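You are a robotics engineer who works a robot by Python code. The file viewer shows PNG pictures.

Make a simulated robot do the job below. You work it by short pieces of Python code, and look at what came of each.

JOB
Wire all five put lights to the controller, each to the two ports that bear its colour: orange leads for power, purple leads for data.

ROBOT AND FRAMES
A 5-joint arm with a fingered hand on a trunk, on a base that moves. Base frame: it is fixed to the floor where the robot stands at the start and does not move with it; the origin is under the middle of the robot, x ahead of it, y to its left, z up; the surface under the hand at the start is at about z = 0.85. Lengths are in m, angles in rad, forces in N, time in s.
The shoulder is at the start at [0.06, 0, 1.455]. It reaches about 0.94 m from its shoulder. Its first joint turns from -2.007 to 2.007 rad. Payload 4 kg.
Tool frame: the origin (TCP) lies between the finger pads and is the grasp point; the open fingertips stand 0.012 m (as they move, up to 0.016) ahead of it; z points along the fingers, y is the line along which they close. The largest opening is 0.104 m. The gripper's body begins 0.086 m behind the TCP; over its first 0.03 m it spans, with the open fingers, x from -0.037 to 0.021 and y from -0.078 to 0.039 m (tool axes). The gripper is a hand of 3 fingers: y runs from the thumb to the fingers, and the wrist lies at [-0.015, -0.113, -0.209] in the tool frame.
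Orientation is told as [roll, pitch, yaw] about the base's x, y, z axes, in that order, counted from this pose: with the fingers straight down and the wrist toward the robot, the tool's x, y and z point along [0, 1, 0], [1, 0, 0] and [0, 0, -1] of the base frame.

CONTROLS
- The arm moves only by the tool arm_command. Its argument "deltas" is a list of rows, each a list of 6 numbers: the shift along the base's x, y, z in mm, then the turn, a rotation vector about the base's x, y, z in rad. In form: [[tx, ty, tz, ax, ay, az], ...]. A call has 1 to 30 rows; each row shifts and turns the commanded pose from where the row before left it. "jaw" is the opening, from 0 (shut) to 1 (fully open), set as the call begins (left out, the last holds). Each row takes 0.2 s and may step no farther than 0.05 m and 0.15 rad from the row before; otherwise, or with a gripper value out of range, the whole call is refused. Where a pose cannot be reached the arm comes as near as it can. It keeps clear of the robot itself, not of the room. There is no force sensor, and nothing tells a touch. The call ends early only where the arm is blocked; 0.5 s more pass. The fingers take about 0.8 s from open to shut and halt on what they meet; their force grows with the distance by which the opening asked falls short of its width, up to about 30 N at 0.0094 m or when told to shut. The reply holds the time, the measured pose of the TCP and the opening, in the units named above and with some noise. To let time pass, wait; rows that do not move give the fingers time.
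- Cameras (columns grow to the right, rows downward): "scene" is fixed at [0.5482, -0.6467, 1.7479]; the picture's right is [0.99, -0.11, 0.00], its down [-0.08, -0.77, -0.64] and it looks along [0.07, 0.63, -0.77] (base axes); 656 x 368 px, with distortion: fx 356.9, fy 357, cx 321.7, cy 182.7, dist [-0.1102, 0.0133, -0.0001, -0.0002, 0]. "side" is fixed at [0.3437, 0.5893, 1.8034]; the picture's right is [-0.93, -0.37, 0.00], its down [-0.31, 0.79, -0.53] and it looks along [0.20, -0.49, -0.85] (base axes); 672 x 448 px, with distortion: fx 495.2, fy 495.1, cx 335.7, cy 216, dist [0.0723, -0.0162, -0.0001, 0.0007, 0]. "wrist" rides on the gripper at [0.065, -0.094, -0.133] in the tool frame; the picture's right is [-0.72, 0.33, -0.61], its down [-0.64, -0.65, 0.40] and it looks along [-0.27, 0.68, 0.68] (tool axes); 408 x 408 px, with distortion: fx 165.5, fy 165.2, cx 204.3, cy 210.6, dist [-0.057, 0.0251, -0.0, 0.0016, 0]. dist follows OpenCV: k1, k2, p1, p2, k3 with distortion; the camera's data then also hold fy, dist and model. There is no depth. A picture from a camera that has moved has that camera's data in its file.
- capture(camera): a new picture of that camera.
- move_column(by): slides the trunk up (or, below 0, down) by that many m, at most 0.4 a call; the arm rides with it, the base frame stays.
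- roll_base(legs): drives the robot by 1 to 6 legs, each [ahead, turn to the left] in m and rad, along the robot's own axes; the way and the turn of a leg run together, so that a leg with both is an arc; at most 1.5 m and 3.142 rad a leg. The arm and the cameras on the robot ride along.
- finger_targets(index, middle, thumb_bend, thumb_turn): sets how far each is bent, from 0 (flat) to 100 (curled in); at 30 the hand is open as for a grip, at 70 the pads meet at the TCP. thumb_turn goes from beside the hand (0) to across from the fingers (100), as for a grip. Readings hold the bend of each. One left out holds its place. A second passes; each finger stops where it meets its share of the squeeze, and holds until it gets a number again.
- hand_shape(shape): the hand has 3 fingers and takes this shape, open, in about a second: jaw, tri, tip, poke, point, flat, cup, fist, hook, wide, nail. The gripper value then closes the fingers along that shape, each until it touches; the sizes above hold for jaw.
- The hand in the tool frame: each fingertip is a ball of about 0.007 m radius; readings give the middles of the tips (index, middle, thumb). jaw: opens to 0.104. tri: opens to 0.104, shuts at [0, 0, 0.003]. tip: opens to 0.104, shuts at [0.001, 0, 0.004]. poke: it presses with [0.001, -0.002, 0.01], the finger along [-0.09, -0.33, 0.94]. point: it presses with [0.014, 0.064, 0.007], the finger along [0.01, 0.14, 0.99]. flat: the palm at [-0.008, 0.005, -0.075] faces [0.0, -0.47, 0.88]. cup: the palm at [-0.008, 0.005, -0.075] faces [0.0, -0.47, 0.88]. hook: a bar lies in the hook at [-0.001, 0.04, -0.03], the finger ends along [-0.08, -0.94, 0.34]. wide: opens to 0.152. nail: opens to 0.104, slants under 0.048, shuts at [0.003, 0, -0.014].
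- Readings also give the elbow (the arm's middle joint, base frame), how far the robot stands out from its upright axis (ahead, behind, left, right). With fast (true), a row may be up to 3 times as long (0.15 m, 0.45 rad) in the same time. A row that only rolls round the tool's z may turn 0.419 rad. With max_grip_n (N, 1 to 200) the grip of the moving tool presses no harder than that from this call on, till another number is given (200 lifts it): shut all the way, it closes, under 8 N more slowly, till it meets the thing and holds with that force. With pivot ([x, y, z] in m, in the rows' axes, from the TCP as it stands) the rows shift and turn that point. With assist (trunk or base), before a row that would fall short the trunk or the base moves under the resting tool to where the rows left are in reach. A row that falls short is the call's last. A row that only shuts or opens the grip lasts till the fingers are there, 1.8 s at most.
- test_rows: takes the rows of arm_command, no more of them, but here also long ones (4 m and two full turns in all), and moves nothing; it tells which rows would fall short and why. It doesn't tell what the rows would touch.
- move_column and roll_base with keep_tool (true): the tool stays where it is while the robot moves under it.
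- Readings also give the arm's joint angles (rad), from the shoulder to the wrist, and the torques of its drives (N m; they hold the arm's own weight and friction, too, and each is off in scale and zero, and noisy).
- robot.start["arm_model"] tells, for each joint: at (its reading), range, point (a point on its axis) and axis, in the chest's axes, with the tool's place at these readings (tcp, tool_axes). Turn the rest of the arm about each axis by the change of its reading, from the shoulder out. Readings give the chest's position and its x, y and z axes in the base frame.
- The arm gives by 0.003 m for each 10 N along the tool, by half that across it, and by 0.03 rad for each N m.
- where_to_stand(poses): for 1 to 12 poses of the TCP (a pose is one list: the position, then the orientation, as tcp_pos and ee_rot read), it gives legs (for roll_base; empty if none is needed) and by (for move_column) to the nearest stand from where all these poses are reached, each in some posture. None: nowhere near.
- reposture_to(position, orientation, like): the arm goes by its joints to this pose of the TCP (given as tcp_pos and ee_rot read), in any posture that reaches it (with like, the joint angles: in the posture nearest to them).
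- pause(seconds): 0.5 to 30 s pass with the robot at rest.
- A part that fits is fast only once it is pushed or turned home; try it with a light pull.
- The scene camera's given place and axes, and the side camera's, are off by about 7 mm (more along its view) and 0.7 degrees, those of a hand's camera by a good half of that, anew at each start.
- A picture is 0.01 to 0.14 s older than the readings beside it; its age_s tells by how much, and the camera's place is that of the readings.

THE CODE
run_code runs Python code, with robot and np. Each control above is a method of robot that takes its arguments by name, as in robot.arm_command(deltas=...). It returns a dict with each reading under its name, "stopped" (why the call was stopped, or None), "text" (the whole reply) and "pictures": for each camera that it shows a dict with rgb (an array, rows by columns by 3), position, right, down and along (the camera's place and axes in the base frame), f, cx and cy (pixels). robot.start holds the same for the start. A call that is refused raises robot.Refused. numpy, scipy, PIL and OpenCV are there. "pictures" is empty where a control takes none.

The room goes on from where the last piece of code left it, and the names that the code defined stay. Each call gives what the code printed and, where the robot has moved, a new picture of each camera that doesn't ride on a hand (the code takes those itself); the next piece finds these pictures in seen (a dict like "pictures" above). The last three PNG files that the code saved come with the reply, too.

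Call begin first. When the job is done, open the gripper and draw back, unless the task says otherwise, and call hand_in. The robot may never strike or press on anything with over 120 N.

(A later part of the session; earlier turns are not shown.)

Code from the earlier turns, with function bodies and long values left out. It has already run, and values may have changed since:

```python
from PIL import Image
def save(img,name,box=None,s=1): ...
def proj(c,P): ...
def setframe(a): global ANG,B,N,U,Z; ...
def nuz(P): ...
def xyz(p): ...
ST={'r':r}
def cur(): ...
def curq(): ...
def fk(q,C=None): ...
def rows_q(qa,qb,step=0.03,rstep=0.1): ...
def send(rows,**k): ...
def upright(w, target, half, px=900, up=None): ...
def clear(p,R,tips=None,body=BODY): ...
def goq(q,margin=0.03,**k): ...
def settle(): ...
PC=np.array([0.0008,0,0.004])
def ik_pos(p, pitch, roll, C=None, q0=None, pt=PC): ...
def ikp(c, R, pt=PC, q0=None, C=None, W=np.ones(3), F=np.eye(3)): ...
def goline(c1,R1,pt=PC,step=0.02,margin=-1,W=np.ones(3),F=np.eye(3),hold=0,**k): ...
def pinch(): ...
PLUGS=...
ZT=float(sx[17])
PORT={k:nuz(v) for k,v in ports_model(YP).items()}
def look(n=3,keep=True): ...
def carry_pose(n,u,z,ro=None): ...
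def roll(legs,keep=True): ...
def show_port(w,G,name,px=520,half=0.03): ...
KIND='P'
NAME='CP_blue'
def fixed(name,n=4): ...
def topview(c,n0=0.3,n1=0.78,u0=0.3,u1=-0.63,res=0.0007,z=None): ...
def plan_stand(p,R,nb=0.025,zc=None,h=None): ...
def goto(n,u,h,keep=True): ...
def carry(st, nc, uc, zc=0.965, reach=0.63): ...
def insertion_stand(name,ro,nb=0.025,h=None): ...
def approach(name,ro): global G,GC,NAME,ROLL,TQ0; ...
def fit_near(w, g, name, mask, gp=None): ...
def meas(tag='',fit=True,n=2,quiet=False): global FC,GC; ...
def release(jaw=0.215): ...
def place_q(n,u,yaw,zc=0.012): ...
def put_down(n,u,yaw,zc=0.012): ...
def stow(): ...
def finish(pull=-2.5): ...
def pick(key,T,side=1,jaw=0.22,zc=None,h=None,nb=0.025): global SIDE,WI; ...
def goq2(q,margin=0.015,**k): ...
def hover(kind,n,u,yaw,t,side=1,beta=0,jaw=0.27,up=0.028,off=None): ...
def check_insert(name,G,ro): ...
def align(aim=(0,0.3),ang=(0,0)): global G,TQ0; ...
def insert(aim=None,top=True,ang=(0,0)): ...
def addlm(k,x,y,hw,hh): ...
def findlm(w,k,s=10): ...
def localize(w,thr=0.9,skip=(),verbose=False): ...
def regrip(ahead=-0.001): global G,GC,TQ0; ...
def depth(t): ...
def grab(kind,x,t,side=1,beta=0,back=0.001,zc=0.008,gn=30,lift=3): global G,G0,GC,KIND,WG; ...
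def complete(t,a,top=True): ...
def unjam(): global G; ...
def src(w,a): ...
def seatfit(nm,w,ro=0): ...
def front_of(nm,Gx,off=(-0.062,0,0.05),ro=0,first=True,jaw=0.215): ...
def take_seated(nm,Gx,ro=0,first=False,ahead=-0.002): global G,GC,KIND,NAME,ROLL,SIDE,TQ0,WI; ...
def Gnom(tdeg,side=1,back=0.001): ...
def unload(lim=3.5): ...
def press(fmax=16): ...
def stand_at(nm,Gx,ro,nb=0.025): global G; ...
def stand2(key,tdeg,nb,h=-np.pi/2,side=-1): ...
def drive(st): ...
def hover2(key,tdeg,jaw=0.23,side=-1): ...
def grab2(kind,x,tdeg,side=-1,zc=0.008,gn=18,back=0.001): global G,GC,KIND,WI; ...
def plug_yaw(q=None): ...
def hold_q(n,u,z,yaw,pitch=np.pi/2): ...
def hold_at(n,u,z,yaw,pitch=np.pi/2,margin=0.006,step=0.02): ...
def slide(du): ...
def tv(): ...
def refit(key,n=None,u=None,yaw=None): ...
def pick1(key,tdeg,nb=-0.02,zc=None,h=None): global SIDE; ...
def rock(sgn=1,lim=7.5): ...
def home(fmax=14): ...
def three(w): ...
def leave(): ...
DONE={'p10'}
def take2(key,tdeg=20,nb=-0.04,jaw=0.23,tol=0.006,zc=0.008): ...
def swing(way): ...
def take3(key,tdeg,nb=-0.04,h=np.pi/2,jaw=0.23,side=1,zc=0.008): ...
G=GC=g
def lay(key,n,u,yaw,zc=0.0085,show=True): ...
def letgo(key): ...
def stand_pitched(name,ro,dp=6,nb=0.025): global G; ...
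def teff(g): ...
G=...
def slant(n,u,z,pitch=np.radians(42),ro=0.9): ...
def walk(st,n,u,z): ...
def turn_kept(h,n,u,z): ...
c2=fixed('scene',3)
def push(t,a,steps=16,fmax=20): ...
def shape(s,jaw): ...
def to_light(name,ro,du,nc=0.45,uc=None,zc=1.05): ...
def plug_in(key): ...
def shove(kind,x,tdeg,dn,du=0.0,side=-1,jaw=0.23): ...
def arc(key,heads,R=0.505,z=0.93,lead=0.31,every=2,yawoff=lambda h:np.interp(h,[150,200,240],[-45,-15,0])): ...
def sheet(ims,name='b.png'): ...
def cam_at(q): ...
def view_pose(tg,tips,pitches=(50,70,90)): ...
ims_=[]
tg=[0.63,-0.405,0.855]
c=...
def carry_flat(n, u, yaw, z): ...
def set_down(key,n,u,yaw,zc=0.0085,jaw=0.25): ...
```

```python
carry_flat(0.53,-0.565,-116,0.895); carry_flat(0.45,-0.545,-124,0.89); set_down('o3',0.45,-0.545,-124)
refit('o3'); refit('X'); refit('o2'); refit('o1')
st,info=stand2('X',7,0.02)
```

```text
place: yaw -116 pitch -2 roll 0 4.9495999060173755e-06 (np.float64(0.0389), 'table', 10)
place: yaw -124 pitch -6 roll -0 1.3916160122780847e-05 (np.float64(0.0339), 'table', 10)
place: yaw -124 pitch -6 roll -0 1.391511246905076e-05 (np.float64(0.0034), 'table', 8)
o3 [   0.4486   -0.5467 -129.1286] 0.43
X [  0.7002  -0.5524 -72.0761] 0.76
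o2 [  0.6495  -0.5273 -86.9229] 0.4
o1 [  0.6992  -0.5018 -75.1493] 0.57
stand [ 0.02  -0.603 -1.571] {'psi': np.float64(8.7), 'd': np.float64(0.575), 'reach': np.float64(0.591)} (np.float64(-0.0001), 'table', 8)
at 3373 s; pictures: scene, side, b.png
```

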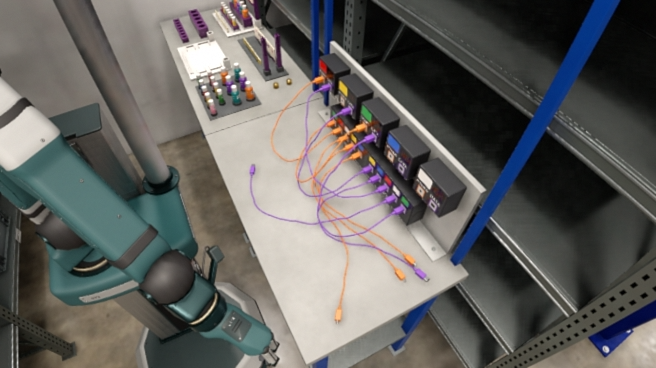

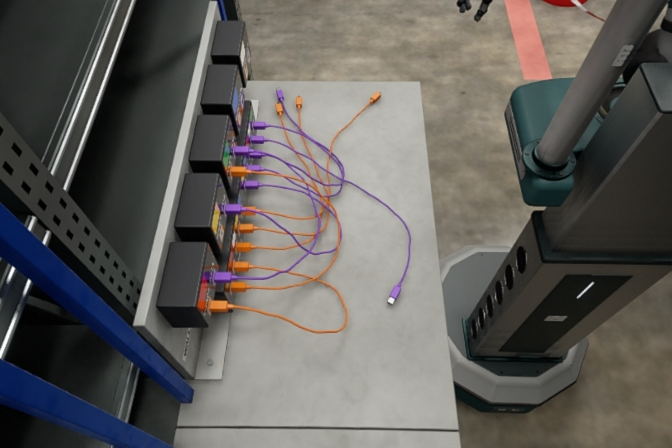

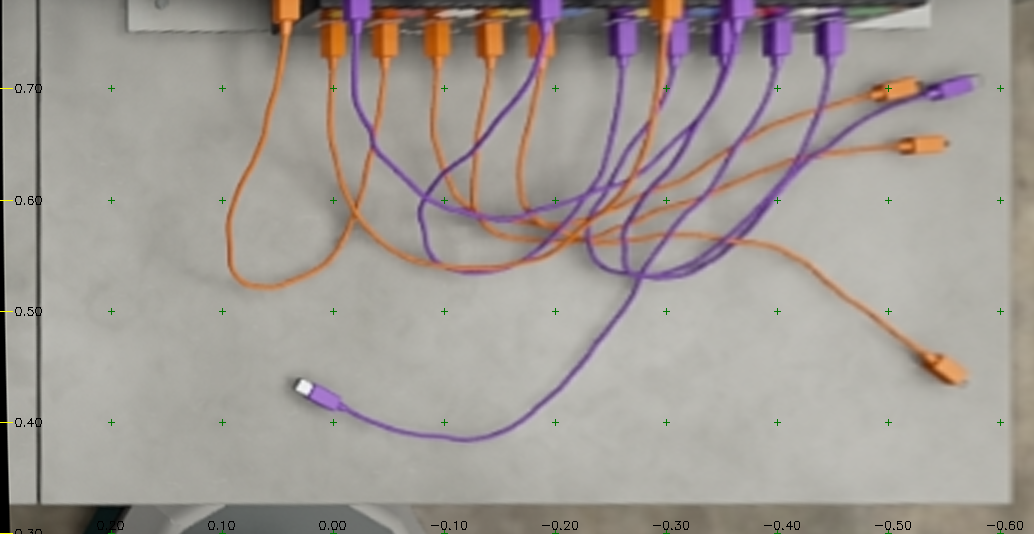

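```python
PLUGS['X']=('D',0.7002,-0.5524,-76)
st,info=stand2('X',8,0.015); drive(st)
x,e,w,im0=hover2('X',8,0.24); print(clear(*cur()))
save(np.hstack([im0,upright(w,xyz([0.70,-0.53,ZT]),0.07,450,up=N)]),'a.png')
```

```text
stand [ 0.015 -0.54  -1.571] {'psi': np.float64(3.5), 'd': np.float64(0.572), 'reach': np.float64(0.588)} (np.float64(-0.0002), 'table', 8)
base [ 0.017 -0.539 -1.572]
hover fit [ 0.6991 -0.5513] -74.6 0.43
(np.float64(0.0255), 'table', 8)
at 3386 s; pictures: scene, side, a.png
```

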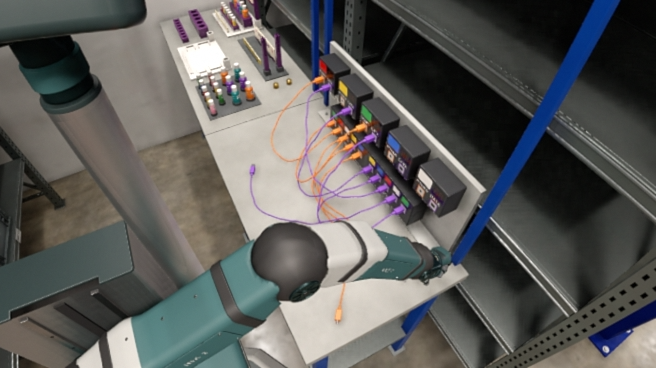

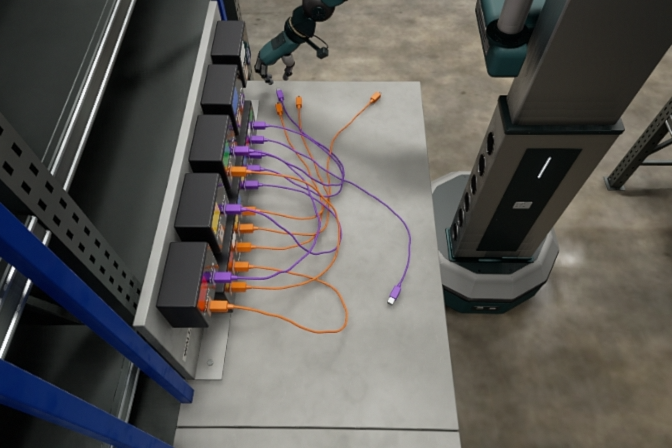

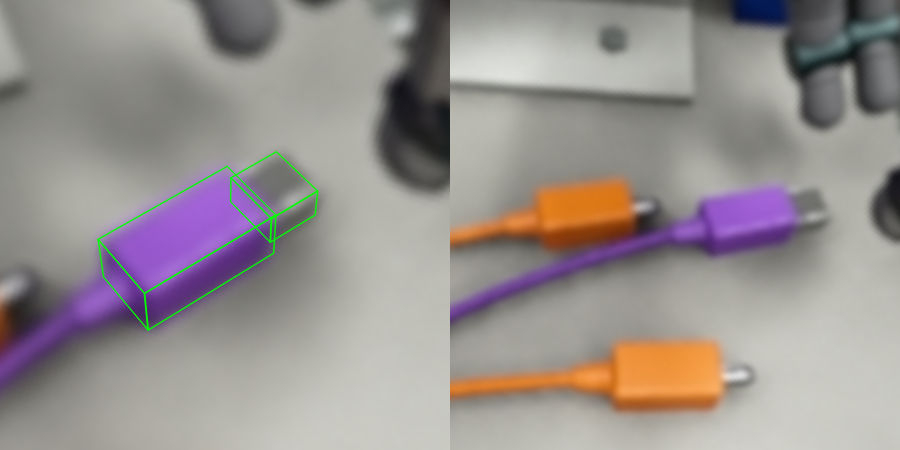

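```python
im1=grab2('D',x,8,zc=0.0083); print(ST['r']['fingertips'])
save(np.hstack([im1,upright(fixed('side',2),pinch(),0.08,450)]),'a.png')
tp_=np.array(ST['r']['fingertips']); assert 0.02<tp_[0,1]-tp_[2,1]<0.029 and abs(tp_[2,0])<0.004
carry_flat(0.66,-0.56,-80,0.905); carry_flat(0.60,-0.55,-88,0.90)
assert not roll([[-0.14,0]],keep=True)['stopped'] or True
carry_flat(0.55,-0.515,-97,0.885); carry_flat(0.545,-0.545,-99,0.875); save(tv(),'c.png')
set_down('X',0.545,-0.55,-99); refit('X'); refit('o3')
```

```text
down [ 0.  -0.3  0.5] dtq [ 0.4  0.4  0.1 -0.1  0.1] rot err [-0.7 -0.3 -0.2]
closed pinch [ 0.6994 -0.5506  0.8598] w 0.0092 tips [0.0064, 0.0131, 0.0043] [0.0003, -0.0127, 0.0031] tq [ -0.43 -23.    -5.83  -0.76   0.15]
lifted pinch [ 0.6982 -0.5507  0.8908] w 0.0091 tips [0.0061, 0.0112, 0.0038] [0.0003, -0.0127, 0.0031] tq [  0.27 -23.1   -5.82  -0.73   0.11]
[[0.0061, 0.0112, 0.0038], [-0.0096, 0.0126, 0.0046], [0.0003, -0.0127, 0.0031]]
place: yaw -80 pitch -3 roll 0 6.332266230409635e-06 (np.float64(0.0487), 'table', 8)
place: yaw -88 pitch -10 roll -1 1.9570605726736727e-05 (np.float64(0.043), 'table', 9)
place: yaw -97 pitch -16 roll -5 3.361117745061852e-05 (np.float64(0.0259), 'table', 9)
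place: yaw -99 pitch -16 roll -5 3.312374361768848e-05 (np.float64(0.0161), 'table', 9)
place: yaw -99 pitch -16 roll -4 3.267566130828163e-05 (np.float64(0.0007), 'table', 9)
X [  0.5492  -0.5589 -79.8719] 0.36
o3 [   0.4465   -0.5577 -100.4455] 0.34
at 3411 s; pictures: scene, side, a.png, c.png, b.png
```

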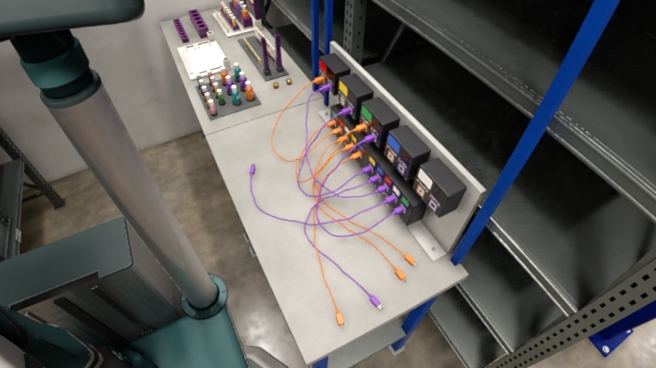

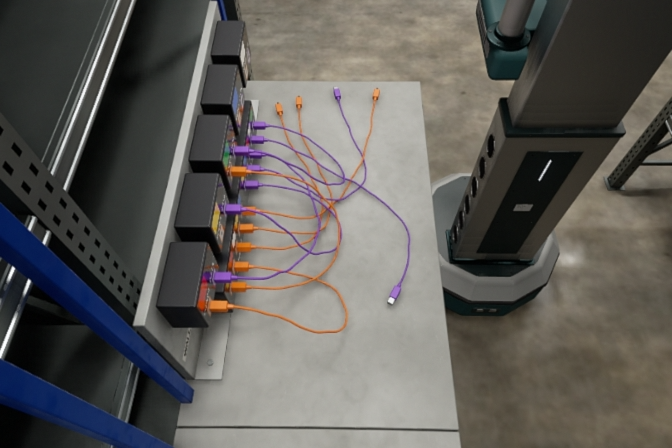

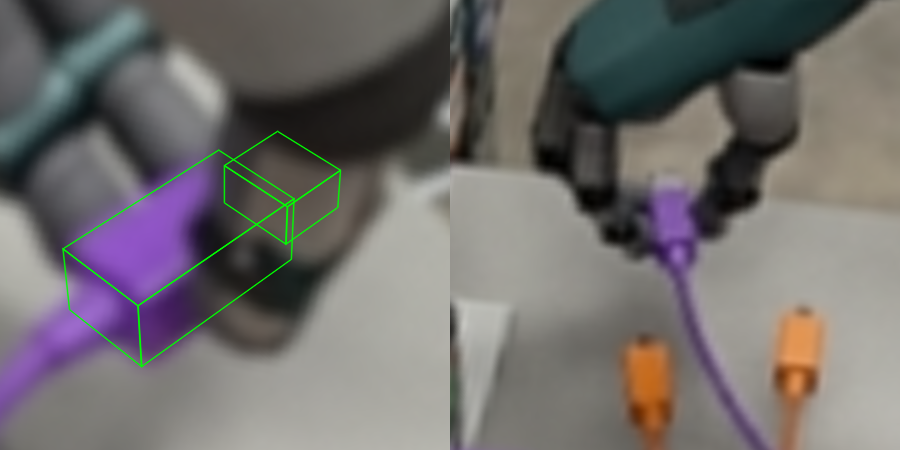

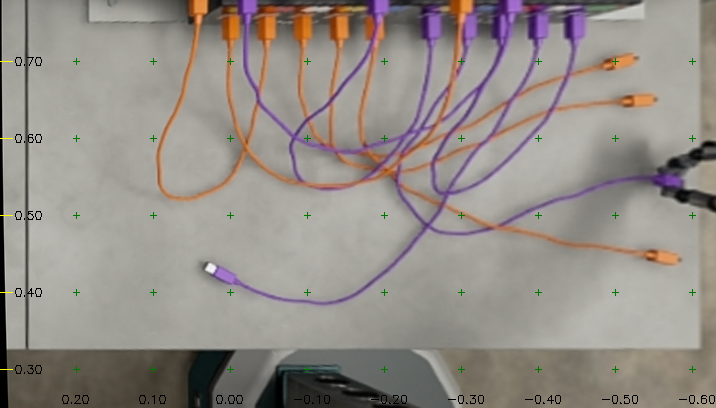

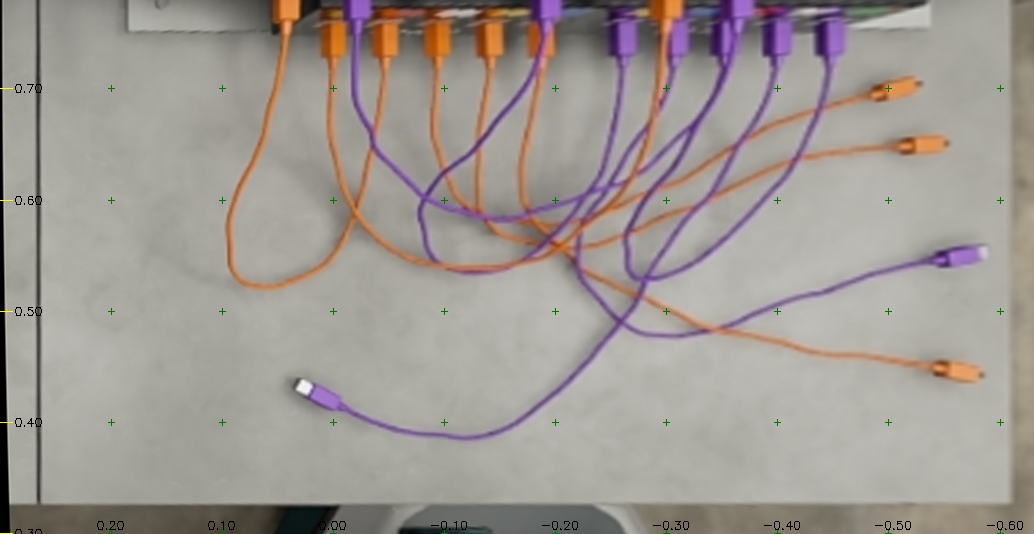

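```python
take2('o3',7,0.0,jaw=0.24,zc=0.0084); print(ST['r']['fingertips'])
tp_=np.array(ST['r']['fingertips']); assert 0.02<tp_[0,1]-tp_[2,1]<0.029 and abs(tp_[2,0])<0.004
carry_flat(0.47,-0.555,-98,0.92); carry_flat(0.55,-0.57,-92,0.93); carry_flat(0.63,-0.565,-86,0.93); save(tv(),'c.png')
carry_flat(0.615,-0.535,-90,0.895); carry_flat(0.605,-0.555,-92,0.88)
set_down('o3',0.605,-0.56,-92); refit('X'); refit('o3')
```

```text
o3 [   0.4465   -0.5576 -100.5332] 0.35
stand [ 0.    -0.344 -1.571] {'psi': np.float64(-19.7), 'd': np.float64(0.358), 'reach': np.float64(0.383)} (np.float64(-0.0005), 'table', 8)
base [-0.002 -0.34  -1.574]
hover fit [ 0.4464 -0.5568] -101.0 0.55
down [-1.6 -0.4  0.4] dtq [0.4 1.3 0.3 0.1 0. ] rot err [-0.2 -0.1  0.1]
closed pinch [ 0.4449 -0.5561  0.8597] w 0.0081 tips [0.0073, 0.0102, 0.0038] [-0.0002, -0.0139, 0.0031] tq [ -0.16 -16.86  -1.87  -0.63   0.13]
lifted pinch [ 0.4449 -0.5566  0.8894] w 0.0081 tips [0.0073, 0.0102, 0.0038] [-0.0002, -0.0139, 0.0031] tq [ -0.34 -15.69  -3.1   -0.82   0.06]
[[0.0073, 0.0102, 0.0038], [-0.011, 0.0123, 0.0044], [-0.0002, -0.0139, 0.0031]]
place: yaw -98 pitch 1 roll -0 2.627981621556494e-06 (np.float64(0.0632), 'table', 8)
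place: yaw -92 pitch 4 roll -1 9.38358499317229e-06 (np.float64(0.0725), 'table', 8)
place: yaw -86 pitch 6 roll -2 1.273754992107599e-05 (np.float64(0.072), 'table', 8)
place: yaw -90 pitch 2 roll -1 4.916095978850662e-06 (np.float64(0.0379), 'table', 8)
place: yaw -92 pitch 2 roll -1 4.919911832154726e-06 (np.float64(0.0227), 'table', 8)
place: yaw -92 pitch 3 roll -1 5.4951369672837315e-06 (np.float64(0.0021), 'table', 8)
X [  0.5492  -0.5589 -79.807 ] 0.36
o3 [  0.6059  -0.5637 -80.5999] 0.34
at 3445 s; pictures: scene, side, a.png, c.png, b.png
```

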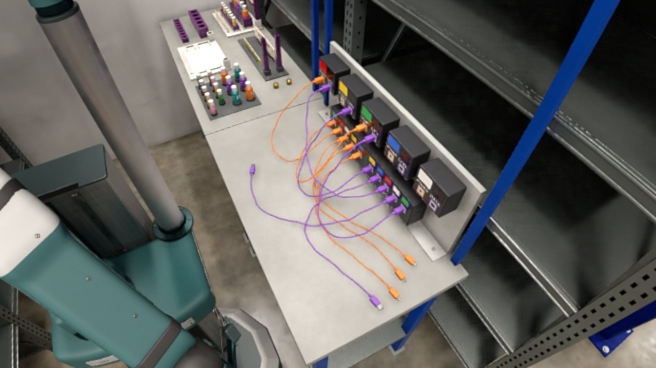

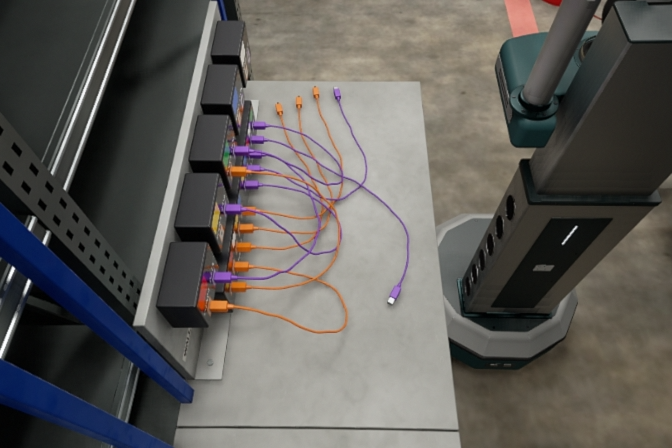

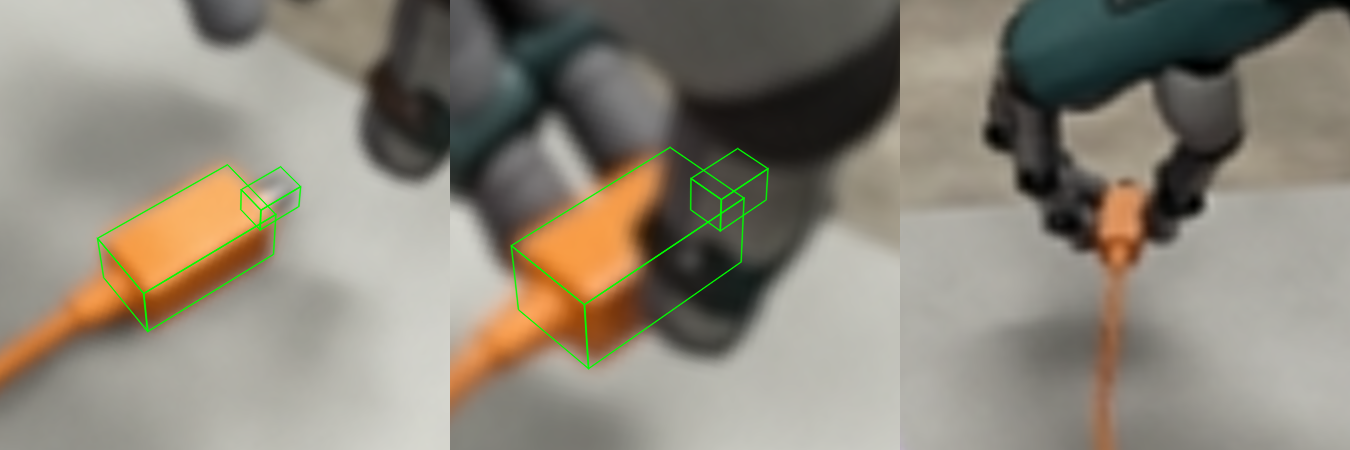

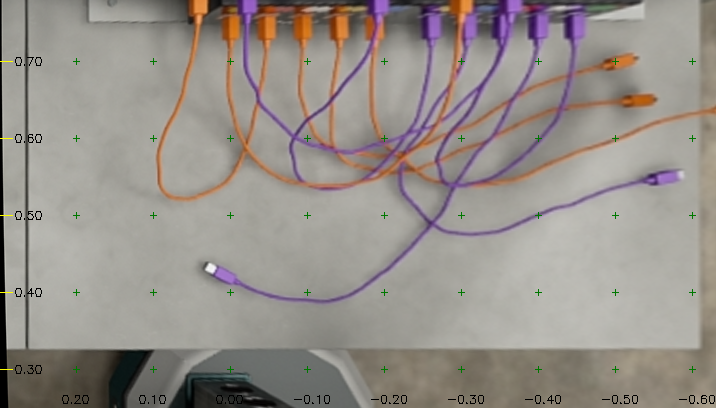

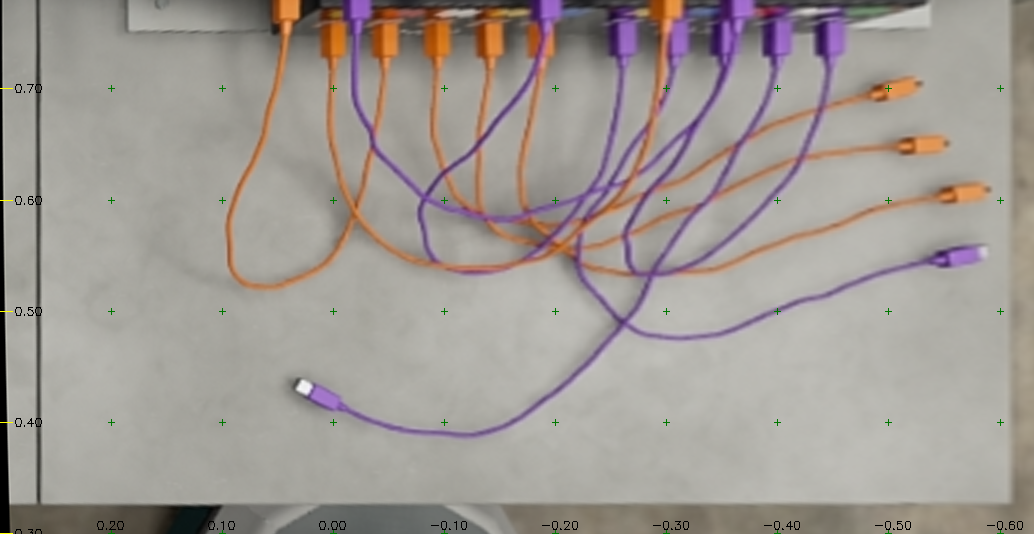

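```python
shape('tip',0.22); refit('p5')
pick1('p5',57,nb=-0.05,zc=0.0074); print(teff(G)); st,info=stand_pitched('LD_white',0,3)
save(np.array(Image.open('a.png')),'b.png')
tp_=np.array(ST['r']['fingertips']); assert 0.02<tp_[0,1]-tp_[2,1]<0.029 and abs(tp_[2,0])<0.004
goline(pinch()+xyz([-0.02,-0.02,0.06]),cur()[1]); carry_pose(0.39,-0.12,1.0,ro=1.0); carry_pose(0.38,-0.26,1.0,ro=0.7)
c=fixed('side',2); c2=fixed('scene',2); tg=xyz([0.55,-0.3,0.92])
save(np.hstack([upright(c,tg,0.25,600),upright(c2,tg,0.25,600)]),'a.png')
```

```text
p5 [ 0.4233  0.0114 63.2615] 0.35
[-0.05  -0.224  0.45 ] {'psi': np.float64(21.3), 'd': np.float64(0.25), 'reach': np.float64(0.351)}
base [-0.049 -0.222  0.463]
stand [-0.05  -0.224  0.45 ] {'psi': np.float64(21.3), 'd': np.float64(0.25), 'reach': np.float64(0.351)}
base [-0.049 -0.222  0.463]
hover fit [0.4233 0.0098] 64.5 0.29
down [-1.1 -1.3  1.6] dtq [-0.9  0.1  0.5  0.2  0. ] rot err [-0.3 -0.5 -1.4]
closed pinch [0.4211 0.0078 0.8597] w 0.011 tips [0.0007, 0.0104, 0.0043] [0.0016, -0.0128, 0.002] tq [ -0.5  -16.23   0.63  -1.11   0.14]
closed fit [0.4 1. ] 2.2 0.39
G0 vs pinch [ 3.7 -0.4 -2.4]
lifted pinch [0.4199 0.0083 0.8882] w 0.0106 tips [0.0007, 0.0104, 0.0043] [0.0011, -0.0132, 0.0034] tq [ -0.44 -15.67   0.47  -1.19   0.11]
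lift fit [ 0.3 -0.1 -0.2  0.1 -0.2 -0.9] 0.53
(np.float64(56.615935409979556), np.float64(-2.693947036966102))
insert stand [ 0.025  0.161 -0.45 ] {'psi': np.float64(-46.2), 'd': np.float64(0.669), 'reach': np.float64(0.671)} (np.float64(0.0197), 'lights', 10)
Traceback (most recent call last):
  File "code167", line 6, in <module>
    goline(pinch()+xyz([-0.02,-0.02,0.06]),cur()[1]); carry_pose(0.39,-0.12,1.0,ro=1.0); carry_pose(0.38,-0.26,1.0,ro=0.7)
                                                      ~~~~~~~~~~^^^^^^^^^^^^^^^^^^^^^^^
  File "code31", line 14, in carry_pose
    p,R=fk(q); return goline(xyz([n,u,z]),R,margin=0.02,step=0.025)
                      ~~~~~~^^^^^^^^^^^^^^^^^^^^^^^^^^^^^^^^^^^^^^^
  File "code22", line 20, in goline
    if e>0.002: raise RuntimeError('out of reach %.4f'%e)
                ^^^^^^^^^^^^^^^^^^^^^^^^^^^^^^^^^^^^^^^^^
RuntimeError: out of reach 0.0116
at 3477 s; pictures: scene, side, a.png, b.png
```

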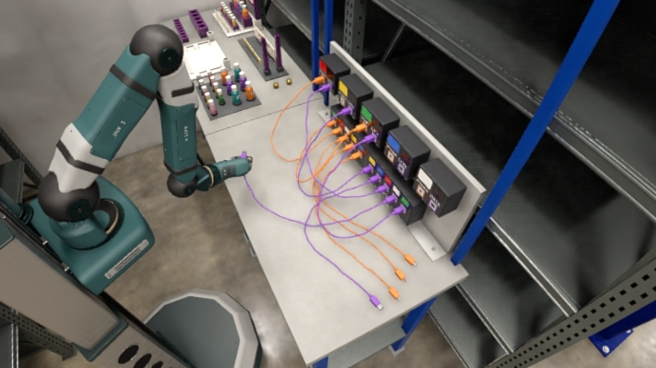

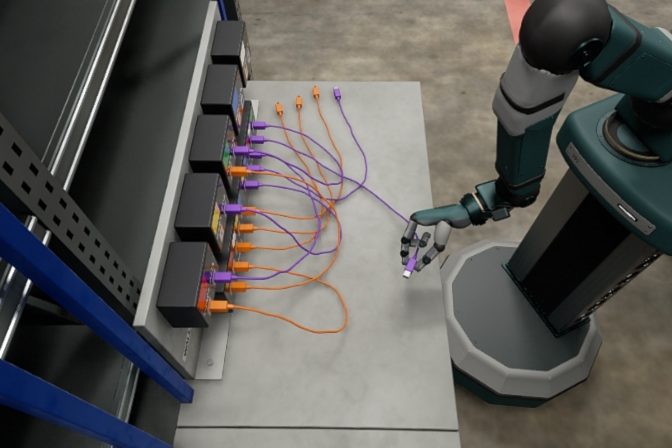

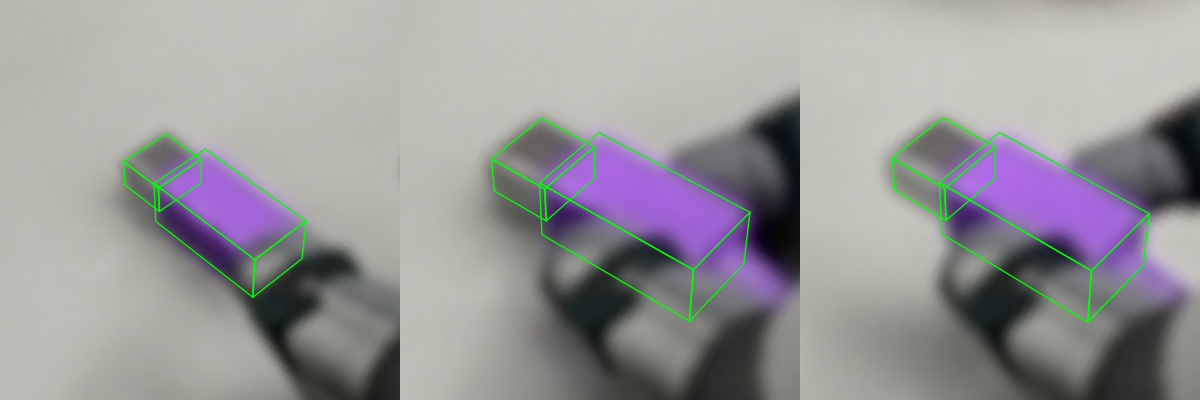

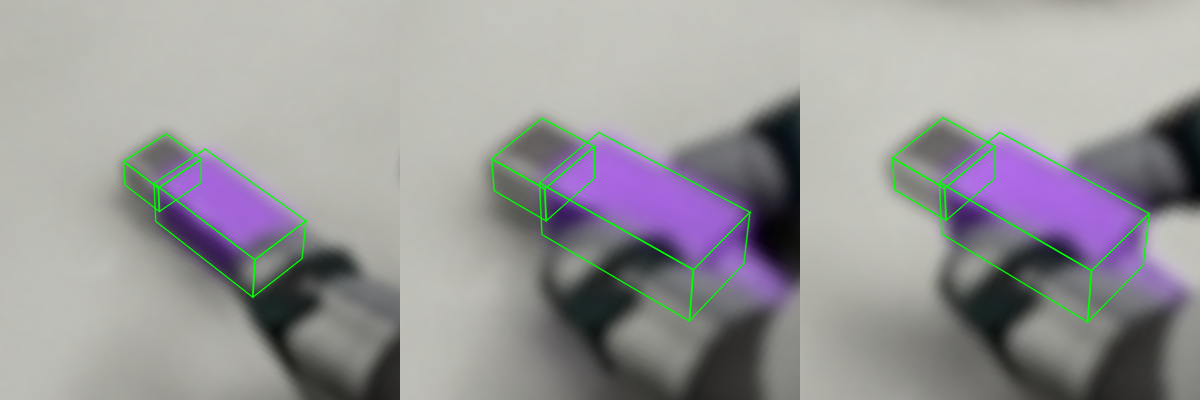

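```python
print(curq(),nuz(pinch()))
carry_pose(0.43,-0.03,1.0,ro=1.1); carry_pose(0.40,-0.15,1.01,ro=0.9); carry_pose(0.39,-0.30,1.02,ro=0.6)
print('yaw',plug_yaw())
c=fixed('side',2); c2=fixed('scene',2); tg=xyz([0.55,-0.3,0.92])
save(np.hstack([upright(c,tg,0.25,600),upright(c2,tg,0.25,600)]),'a.png')
```

```text
[ 0.122  0.86   2.56  -1.407  1.176] [ 0.4003 -0.0103  0.9475]
Traceback (most recent call last):
  File "code168", line 3, in <module>
    carry_pose(0.43,-0.03,1.0,ro=1.1); carry_pose(0.40,-0.15,1.01,ro=0.9); carry_pose(0.39,-0.30,1.02,ro=0.6)
                                       ~~~~~~~~~~^^^^^^^^^^^^^^^^^^^^^^^^
  File "code31", line 14, in carry_pose
    p,R=fk(q); return goline(xyz([n,u,z]),R,margin=0.02,step=0.025)
                      ~~~~~~^^^^^^^^^^^^^^^^^^^^^^^^^^^^^^^^^^^^^^^
  File "code22", line 20, in goline
    if e>0.002: raise RuntimeError('out of reach %.4f'%e)
                ^^^^^^^^^^^^^^^^^^^^^^^^^^^^^^^^^^^^^^^^^
RuntimeError: out of reach 0.0107
at 3478 s; pictures: scene, side
```

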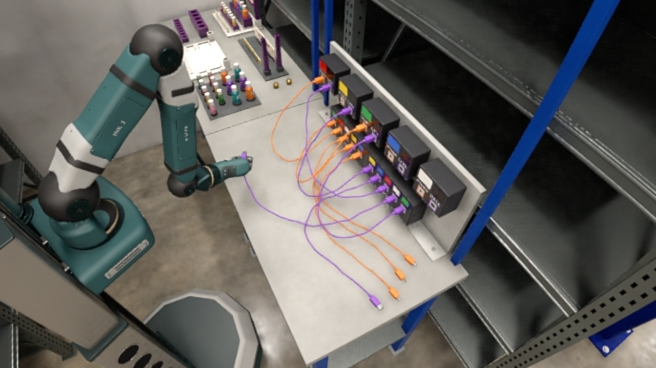

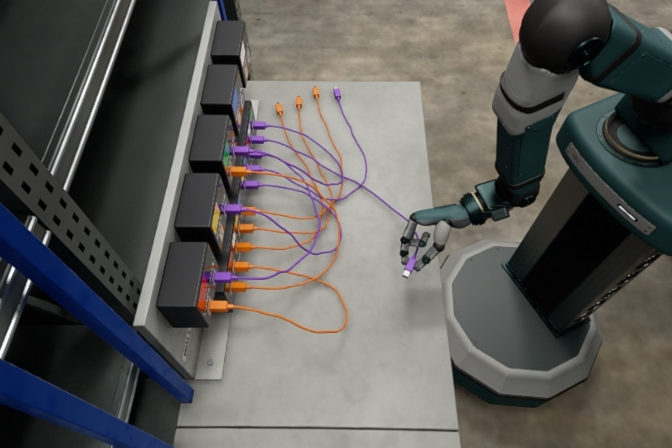

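```python
q,e=ik_pos(xyz([0.42,-0.03,1.0]),np.pi/2,1.1); rows,P=rows_q(curq(),q); tr=np.array([nuz(p+R@PC) for p,R in P]); print(tr[::2].round(3))
assert tr[:,0].max()<0.5 and tr[:,2].min()>0.9
goq(q,margin=0.02)
carry_pose(0.40,-0.15,1.01,ro=0.9); carry_pose(0.39,-0.30,1.02,ro=0.6)
print('yaw',plug_yaw())
c=fixed('side',2); c2=fixed('scene',2); tg=xyz([0.55,-0.3,0.92])
save(np.hstack([upright(c,tg,0.25,600),upright(c2,tg,0.25,600)]),'a.png')
```

```text
[[ 0.402 -0.013  0.947]
 [ 0.424 -0.009  0.92 ]
 [ 0.439 -0.008  0.906]
 [ 0.446 -0.01   0.907]
 [ 0.445 -0.015  0.923]
 [ 0.436 -0.021  0.954]
 [ 0.42  -0.03   1.   ]]
yaw 80.39240945481825
at 3484 s; pictures: scene, side, a.png
```

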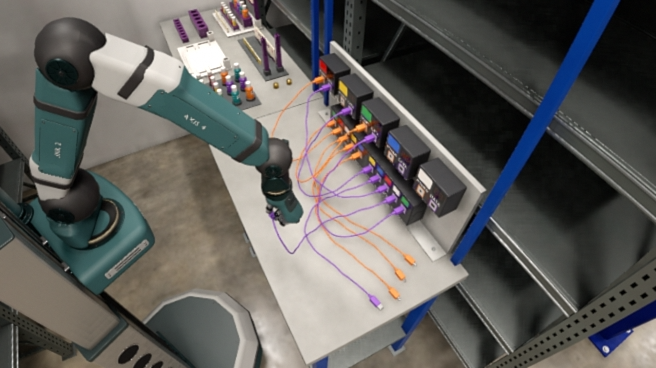

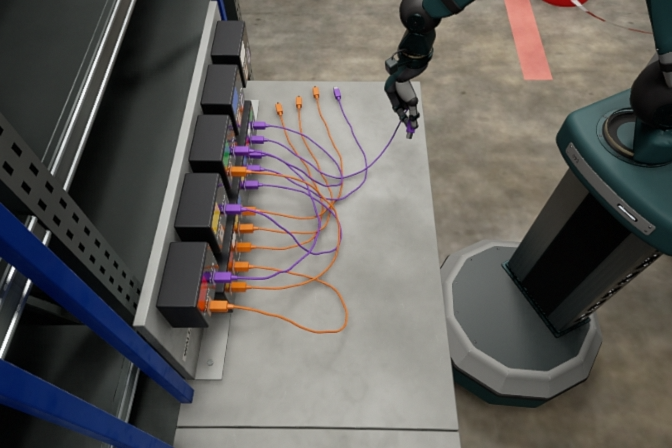

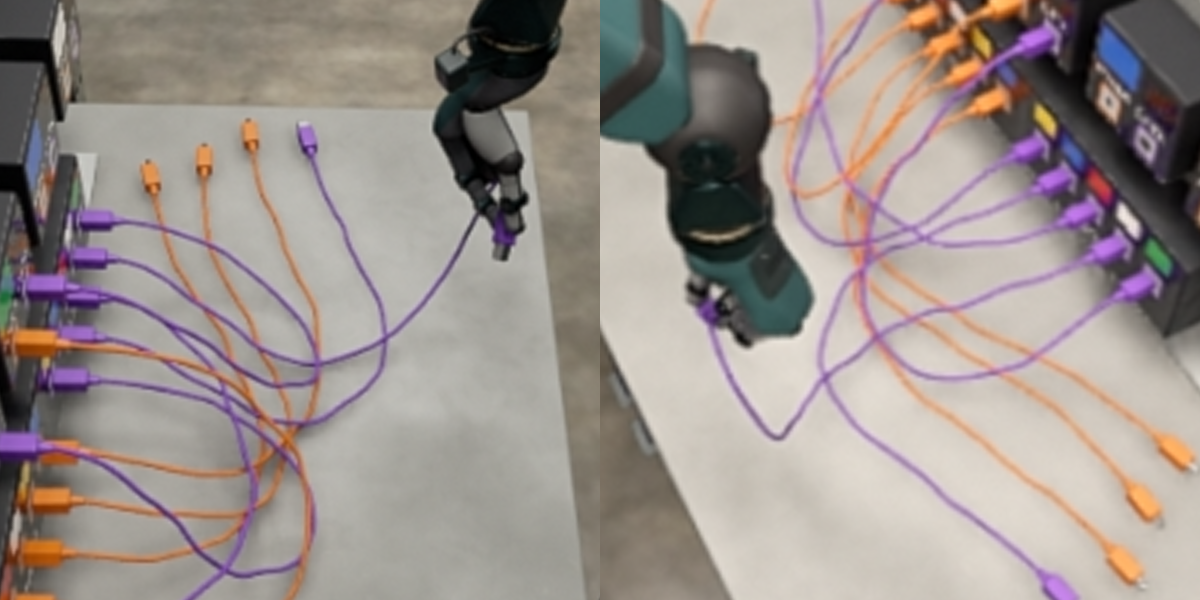

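```python
def to_light(name,ro,du,nc=0.45,uc=None,zc=1.05,lift=0.05):
    st=(0.029,PORT[name][1]+du,-0.35); uc=st[1]-0.49 if uc is None else uc
    if lift: goline(pinch()+xyz([0.015,0,lift]),cur()[1])
    carry(st,nc,uc,zc=zc); approach(name,ro); check_insert(name,G,ro)
    w,t,a=meas('far'); print(np.round(teff(GC),1))
    c=fixed('side',2); c2=fixed('scene',2); tg=xyz(PORT[name]-[0.12,0,0.08])
    save(np.hstack([show_port(w,GC,NAME,450,0.04),upright(c,tg,0.25,450),upright(c2,tg,0.25,450)]),'a.png')
to_light('LD_white',0,0.60,nc=0.43,uc=-0.375,lift=0)
```

```text
carry -0.375 -0.375 -0.375
base [ 0.028  0.125 -0.369] t 3524.8
final q [ 0.404   1.1741  0.9365 -0.0931  1.1883] err 0.0 [ 0.1 -0.1  0.7] clear (np.float64(0.0509), 'lights', 7) cam n [ 0.6582 -0.369   1.1839]
far tip [-21.8, -1.0, 2.1] ang [-3.8, 2.9, 1.4] F [2.4, -1.1, -1.3] fit [1.2, -0.7, 0.6, 1.7, -3.4, -3.2] 0.43 np 4 0.09
[53.3 -1. ]
at 3531 s; pictures: scene, side, a.png
```

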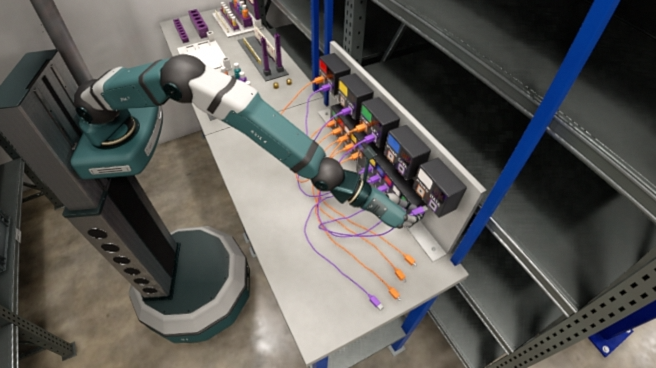

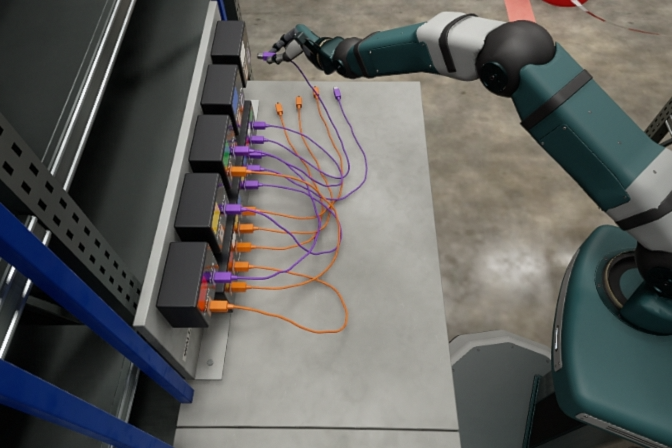

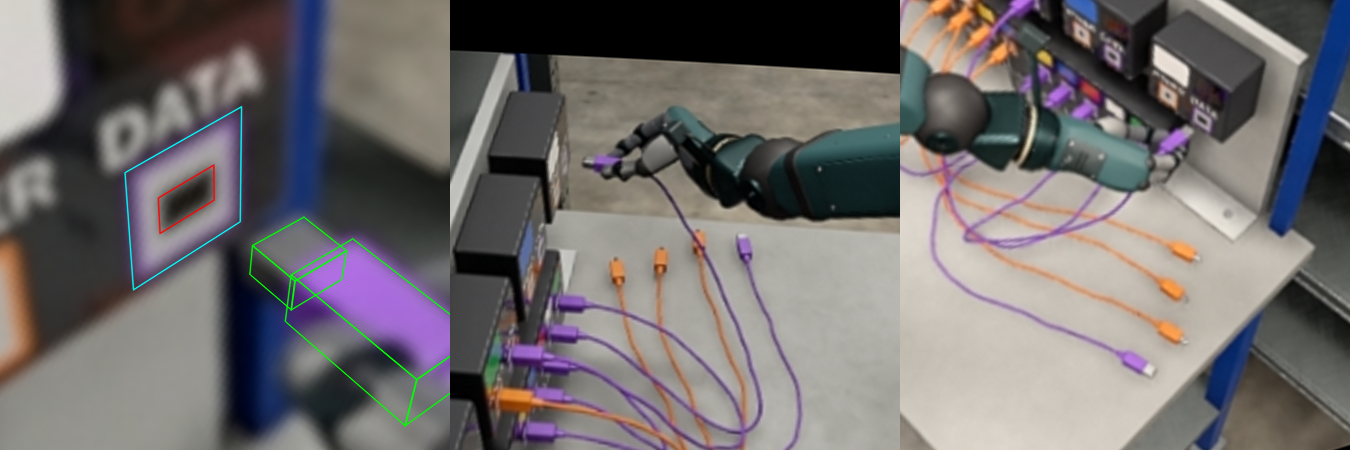

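```python
w,t,a=align((-0.7,-0.6),(-1.2,-1.4)); w2=look(3,False); localize(w2,skip=(NAME,),verbose=True)
save(three(w),'a.png')
```

```text
8mm tip [-9.1, -1.6, 0.1] ang [-1.8, -0.8, -0.1] F [1.1, -0.0, -0.6] fit [-0.0, -0.0, -0.0, 0.4, -0.5, -0.2] 0.33 np 4 0.08
4mm tip [-5.2, -1.4, -1.3] ang [-2.0, -1.0, -0.1] F [-1.4, 1.5, 0.9] fit [-0.1, -0.0, 0.0, 0.2, -0.1, -0.6] 0.34 np 4 0.06
adj tip [-5.5, 0.1, -0.8] ang [-1.4, -2.1, -1.2] F [-1.5, 2.2, 0.9] fit [-0.6, 0.2, -0.2, -0.9, 1.1, 0.0] 0.32 np 4 0.07
adj tip [-3.7, -1.1, -0.6] ang [-1.6, -2.4, -1.1] F [-1.9, 2.3, 0.9] fit [-0.5, 0.3, -0.2, -0.8, 1.3, -0.1] 0.31 np 4 0.09
clear (np.float64(0.0675), 'lights', 7)
[-0.5171  0.1006 -0.1331  0.3404  0.5535 -0.1816] [('LP_white', [-0.06, 0.03]), ('ll4', [-0.11, -0.08]), ('lp4', [0.05, -0.07]), ('ld4', [0.0, 0.15])]
at 3537 s; pictures: scene, side, a.png
```

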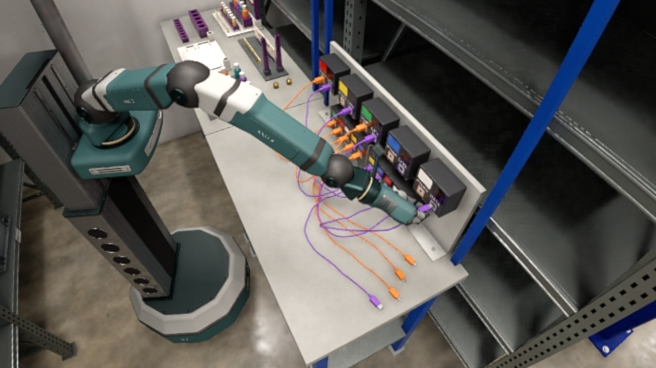

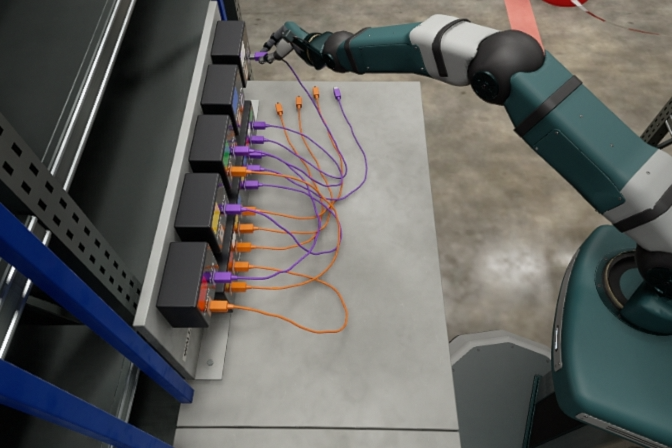

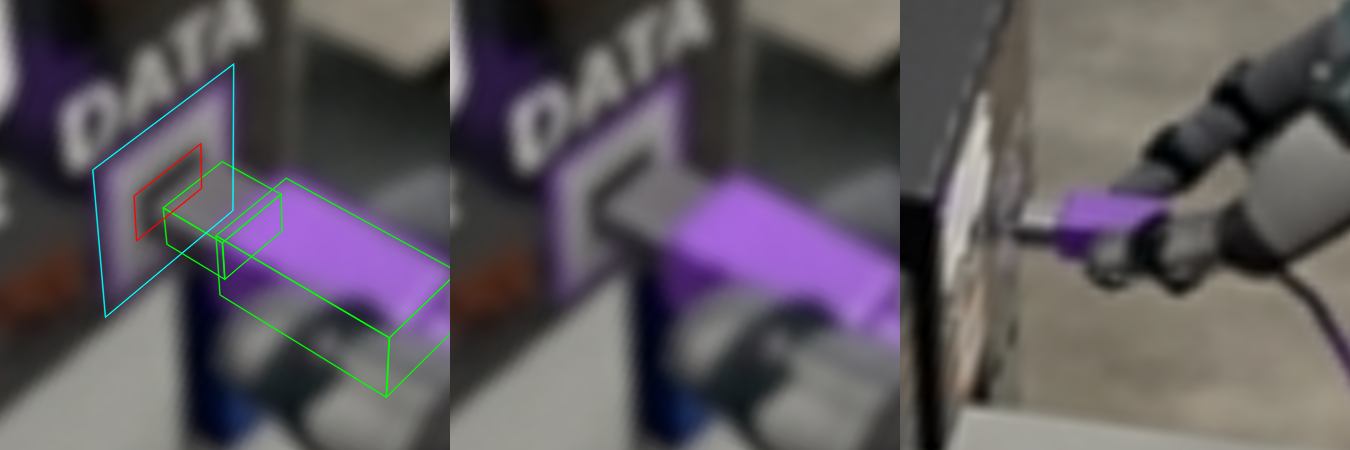

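```python
def push_home(key,t,a):
    st_,w,t,a=push(t,a); print(st_)
    if st_=='stuck' and KIND=='D' and t[0]>4 and max(abs(a[0]),abs(a[1]))<7: st_,w,t,a=rock(1,6.5); print(st_)
    save(three(w),'c.png')
    if st_=='in' and home(15): leave(); DONE.add(key); return True
    return False
print(push_home('p5',t,a))
```

```text
push tip [-2.1, -0.4, -1.1] ang [-1.7, -2.5, -1.3] F [-2.0, 1.5, 1.0] fit [-0.0, 0.0, -0.0, -0.3, 0.2, -0.2] 0.32 np 4 0.09
push tip [-1.0, -0.8, -0.5] ang [-2.2, -1.9, -0.7] F [1.3, 0.2, -0.2] fit [0.2, -0.3, 0.2, 0.3, -0.4, -0.8] 0.32 np 4 0.07
push tip [0.2, -1.0, -0.3] ang [-2.5, -2.0, 0.0] F [2.3, 0.3, 0.0] fit [-0.3, -0.5, 0.3, 1.0, -0.3, -1.2] 0.38 np 4 0.11
push tip [1.4, -0.9, -0.2] ang [-2.5, -2.1, 0.0] F [4.2, 0.5, -0.1] fit [-0.7, -0.4, 0.3, 0.9, -0.2, -1.2] 0.37 np 4 0.07
push tip [3.3, -0.7, 0.5] ang [-2.3, -1.7, -0.1] F [5.2, 0.2, -0.5] fit [-0.6, -0.4, 0.2, 0.9, -0.4, -1.1] 0.34 np 4 0.11
push tip [4.8, -1.2, -0.4] ang [-1.8, -1.8, -0.1] F [8.3, -1.0, -1.0] fit [-1.1, -0.3, 0.1, 0.8, -0.4, -0.6] 0.35 np 4 0.09
push tip [5.2, -1.0, -0.2] ang [-1.9, -2.0, -0.1] F [7.2, 2.0, 0.4] fit [-1.4, -0.3, 0.1, 0.8, -0.1, -0.8] 0.31 np 4 0.1
push tip [5.5, -0.7, 0.4] ang [-1.5, -2.4, -0.4] F [12.3, 0.7, -0.9] fit [-1.8, -0.2, 0.1, 0.5, 0.2, -0.4] 0.32 np 4 0.08
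push tip [5.9, -0.3, 0.4] ang [-1.9, -2.0, -0.3] F [12.9, 3.3, -0.5] fit [-1.8, -0.3, 0.2, 0.6, -0.2, -0.8] 0.40 np 4 0.08
push tip [8.8, -0.3, 0.6] ang [-1.9, -1.7, 0.0] F [10.1, 3.4, -0.6] fit [-2.0, -0.3, 0.3, 0.8, -0.4, -1.0] 0.43 np 4 0.1
in
press tip [9.8, -0.8, -0.1] ang [-2.1, -2.0, 0.1] F [11.5, 2.7, -0.0] fit [-2.2, -0.3, 0.1, 0.9, -0.1, -1.3] 0.38 np 4 0.12
press tip [9.7, -0.9, -0.2] ang [-2.2, -2.5, -0.0] F [14.0, 3.0, 0.7] fit [-2.6, -0.2, 0.1, 0.8, 0.4, -1.3] 0.40 np 4 0.13
press tip [9.5, -0.8, 0.2] ang [-2.5, -2.5, -0.1] F [18.7, 1.9, 0.5] fit [-3.0, -0.2, -0.0, 0.6, 0.4, -1.6] 0.43 np 4 0.12
pulled [-3.9  4.3 -0.5] tip [ 9.5 -0.5  0.2] held
pressed [12.8  3.3  0.7] [ 9.3 -0.6  0.4] [-2.6 -2.4 -0.4]
unloaded [-0.1  5.2  0.2]
seated LD_white [-1.2 -0.  -0.1 -1.5  0.9  0.5] 0.54
True
at 3572 s; pictures: scene, side, c.png, a.png, b.png
```

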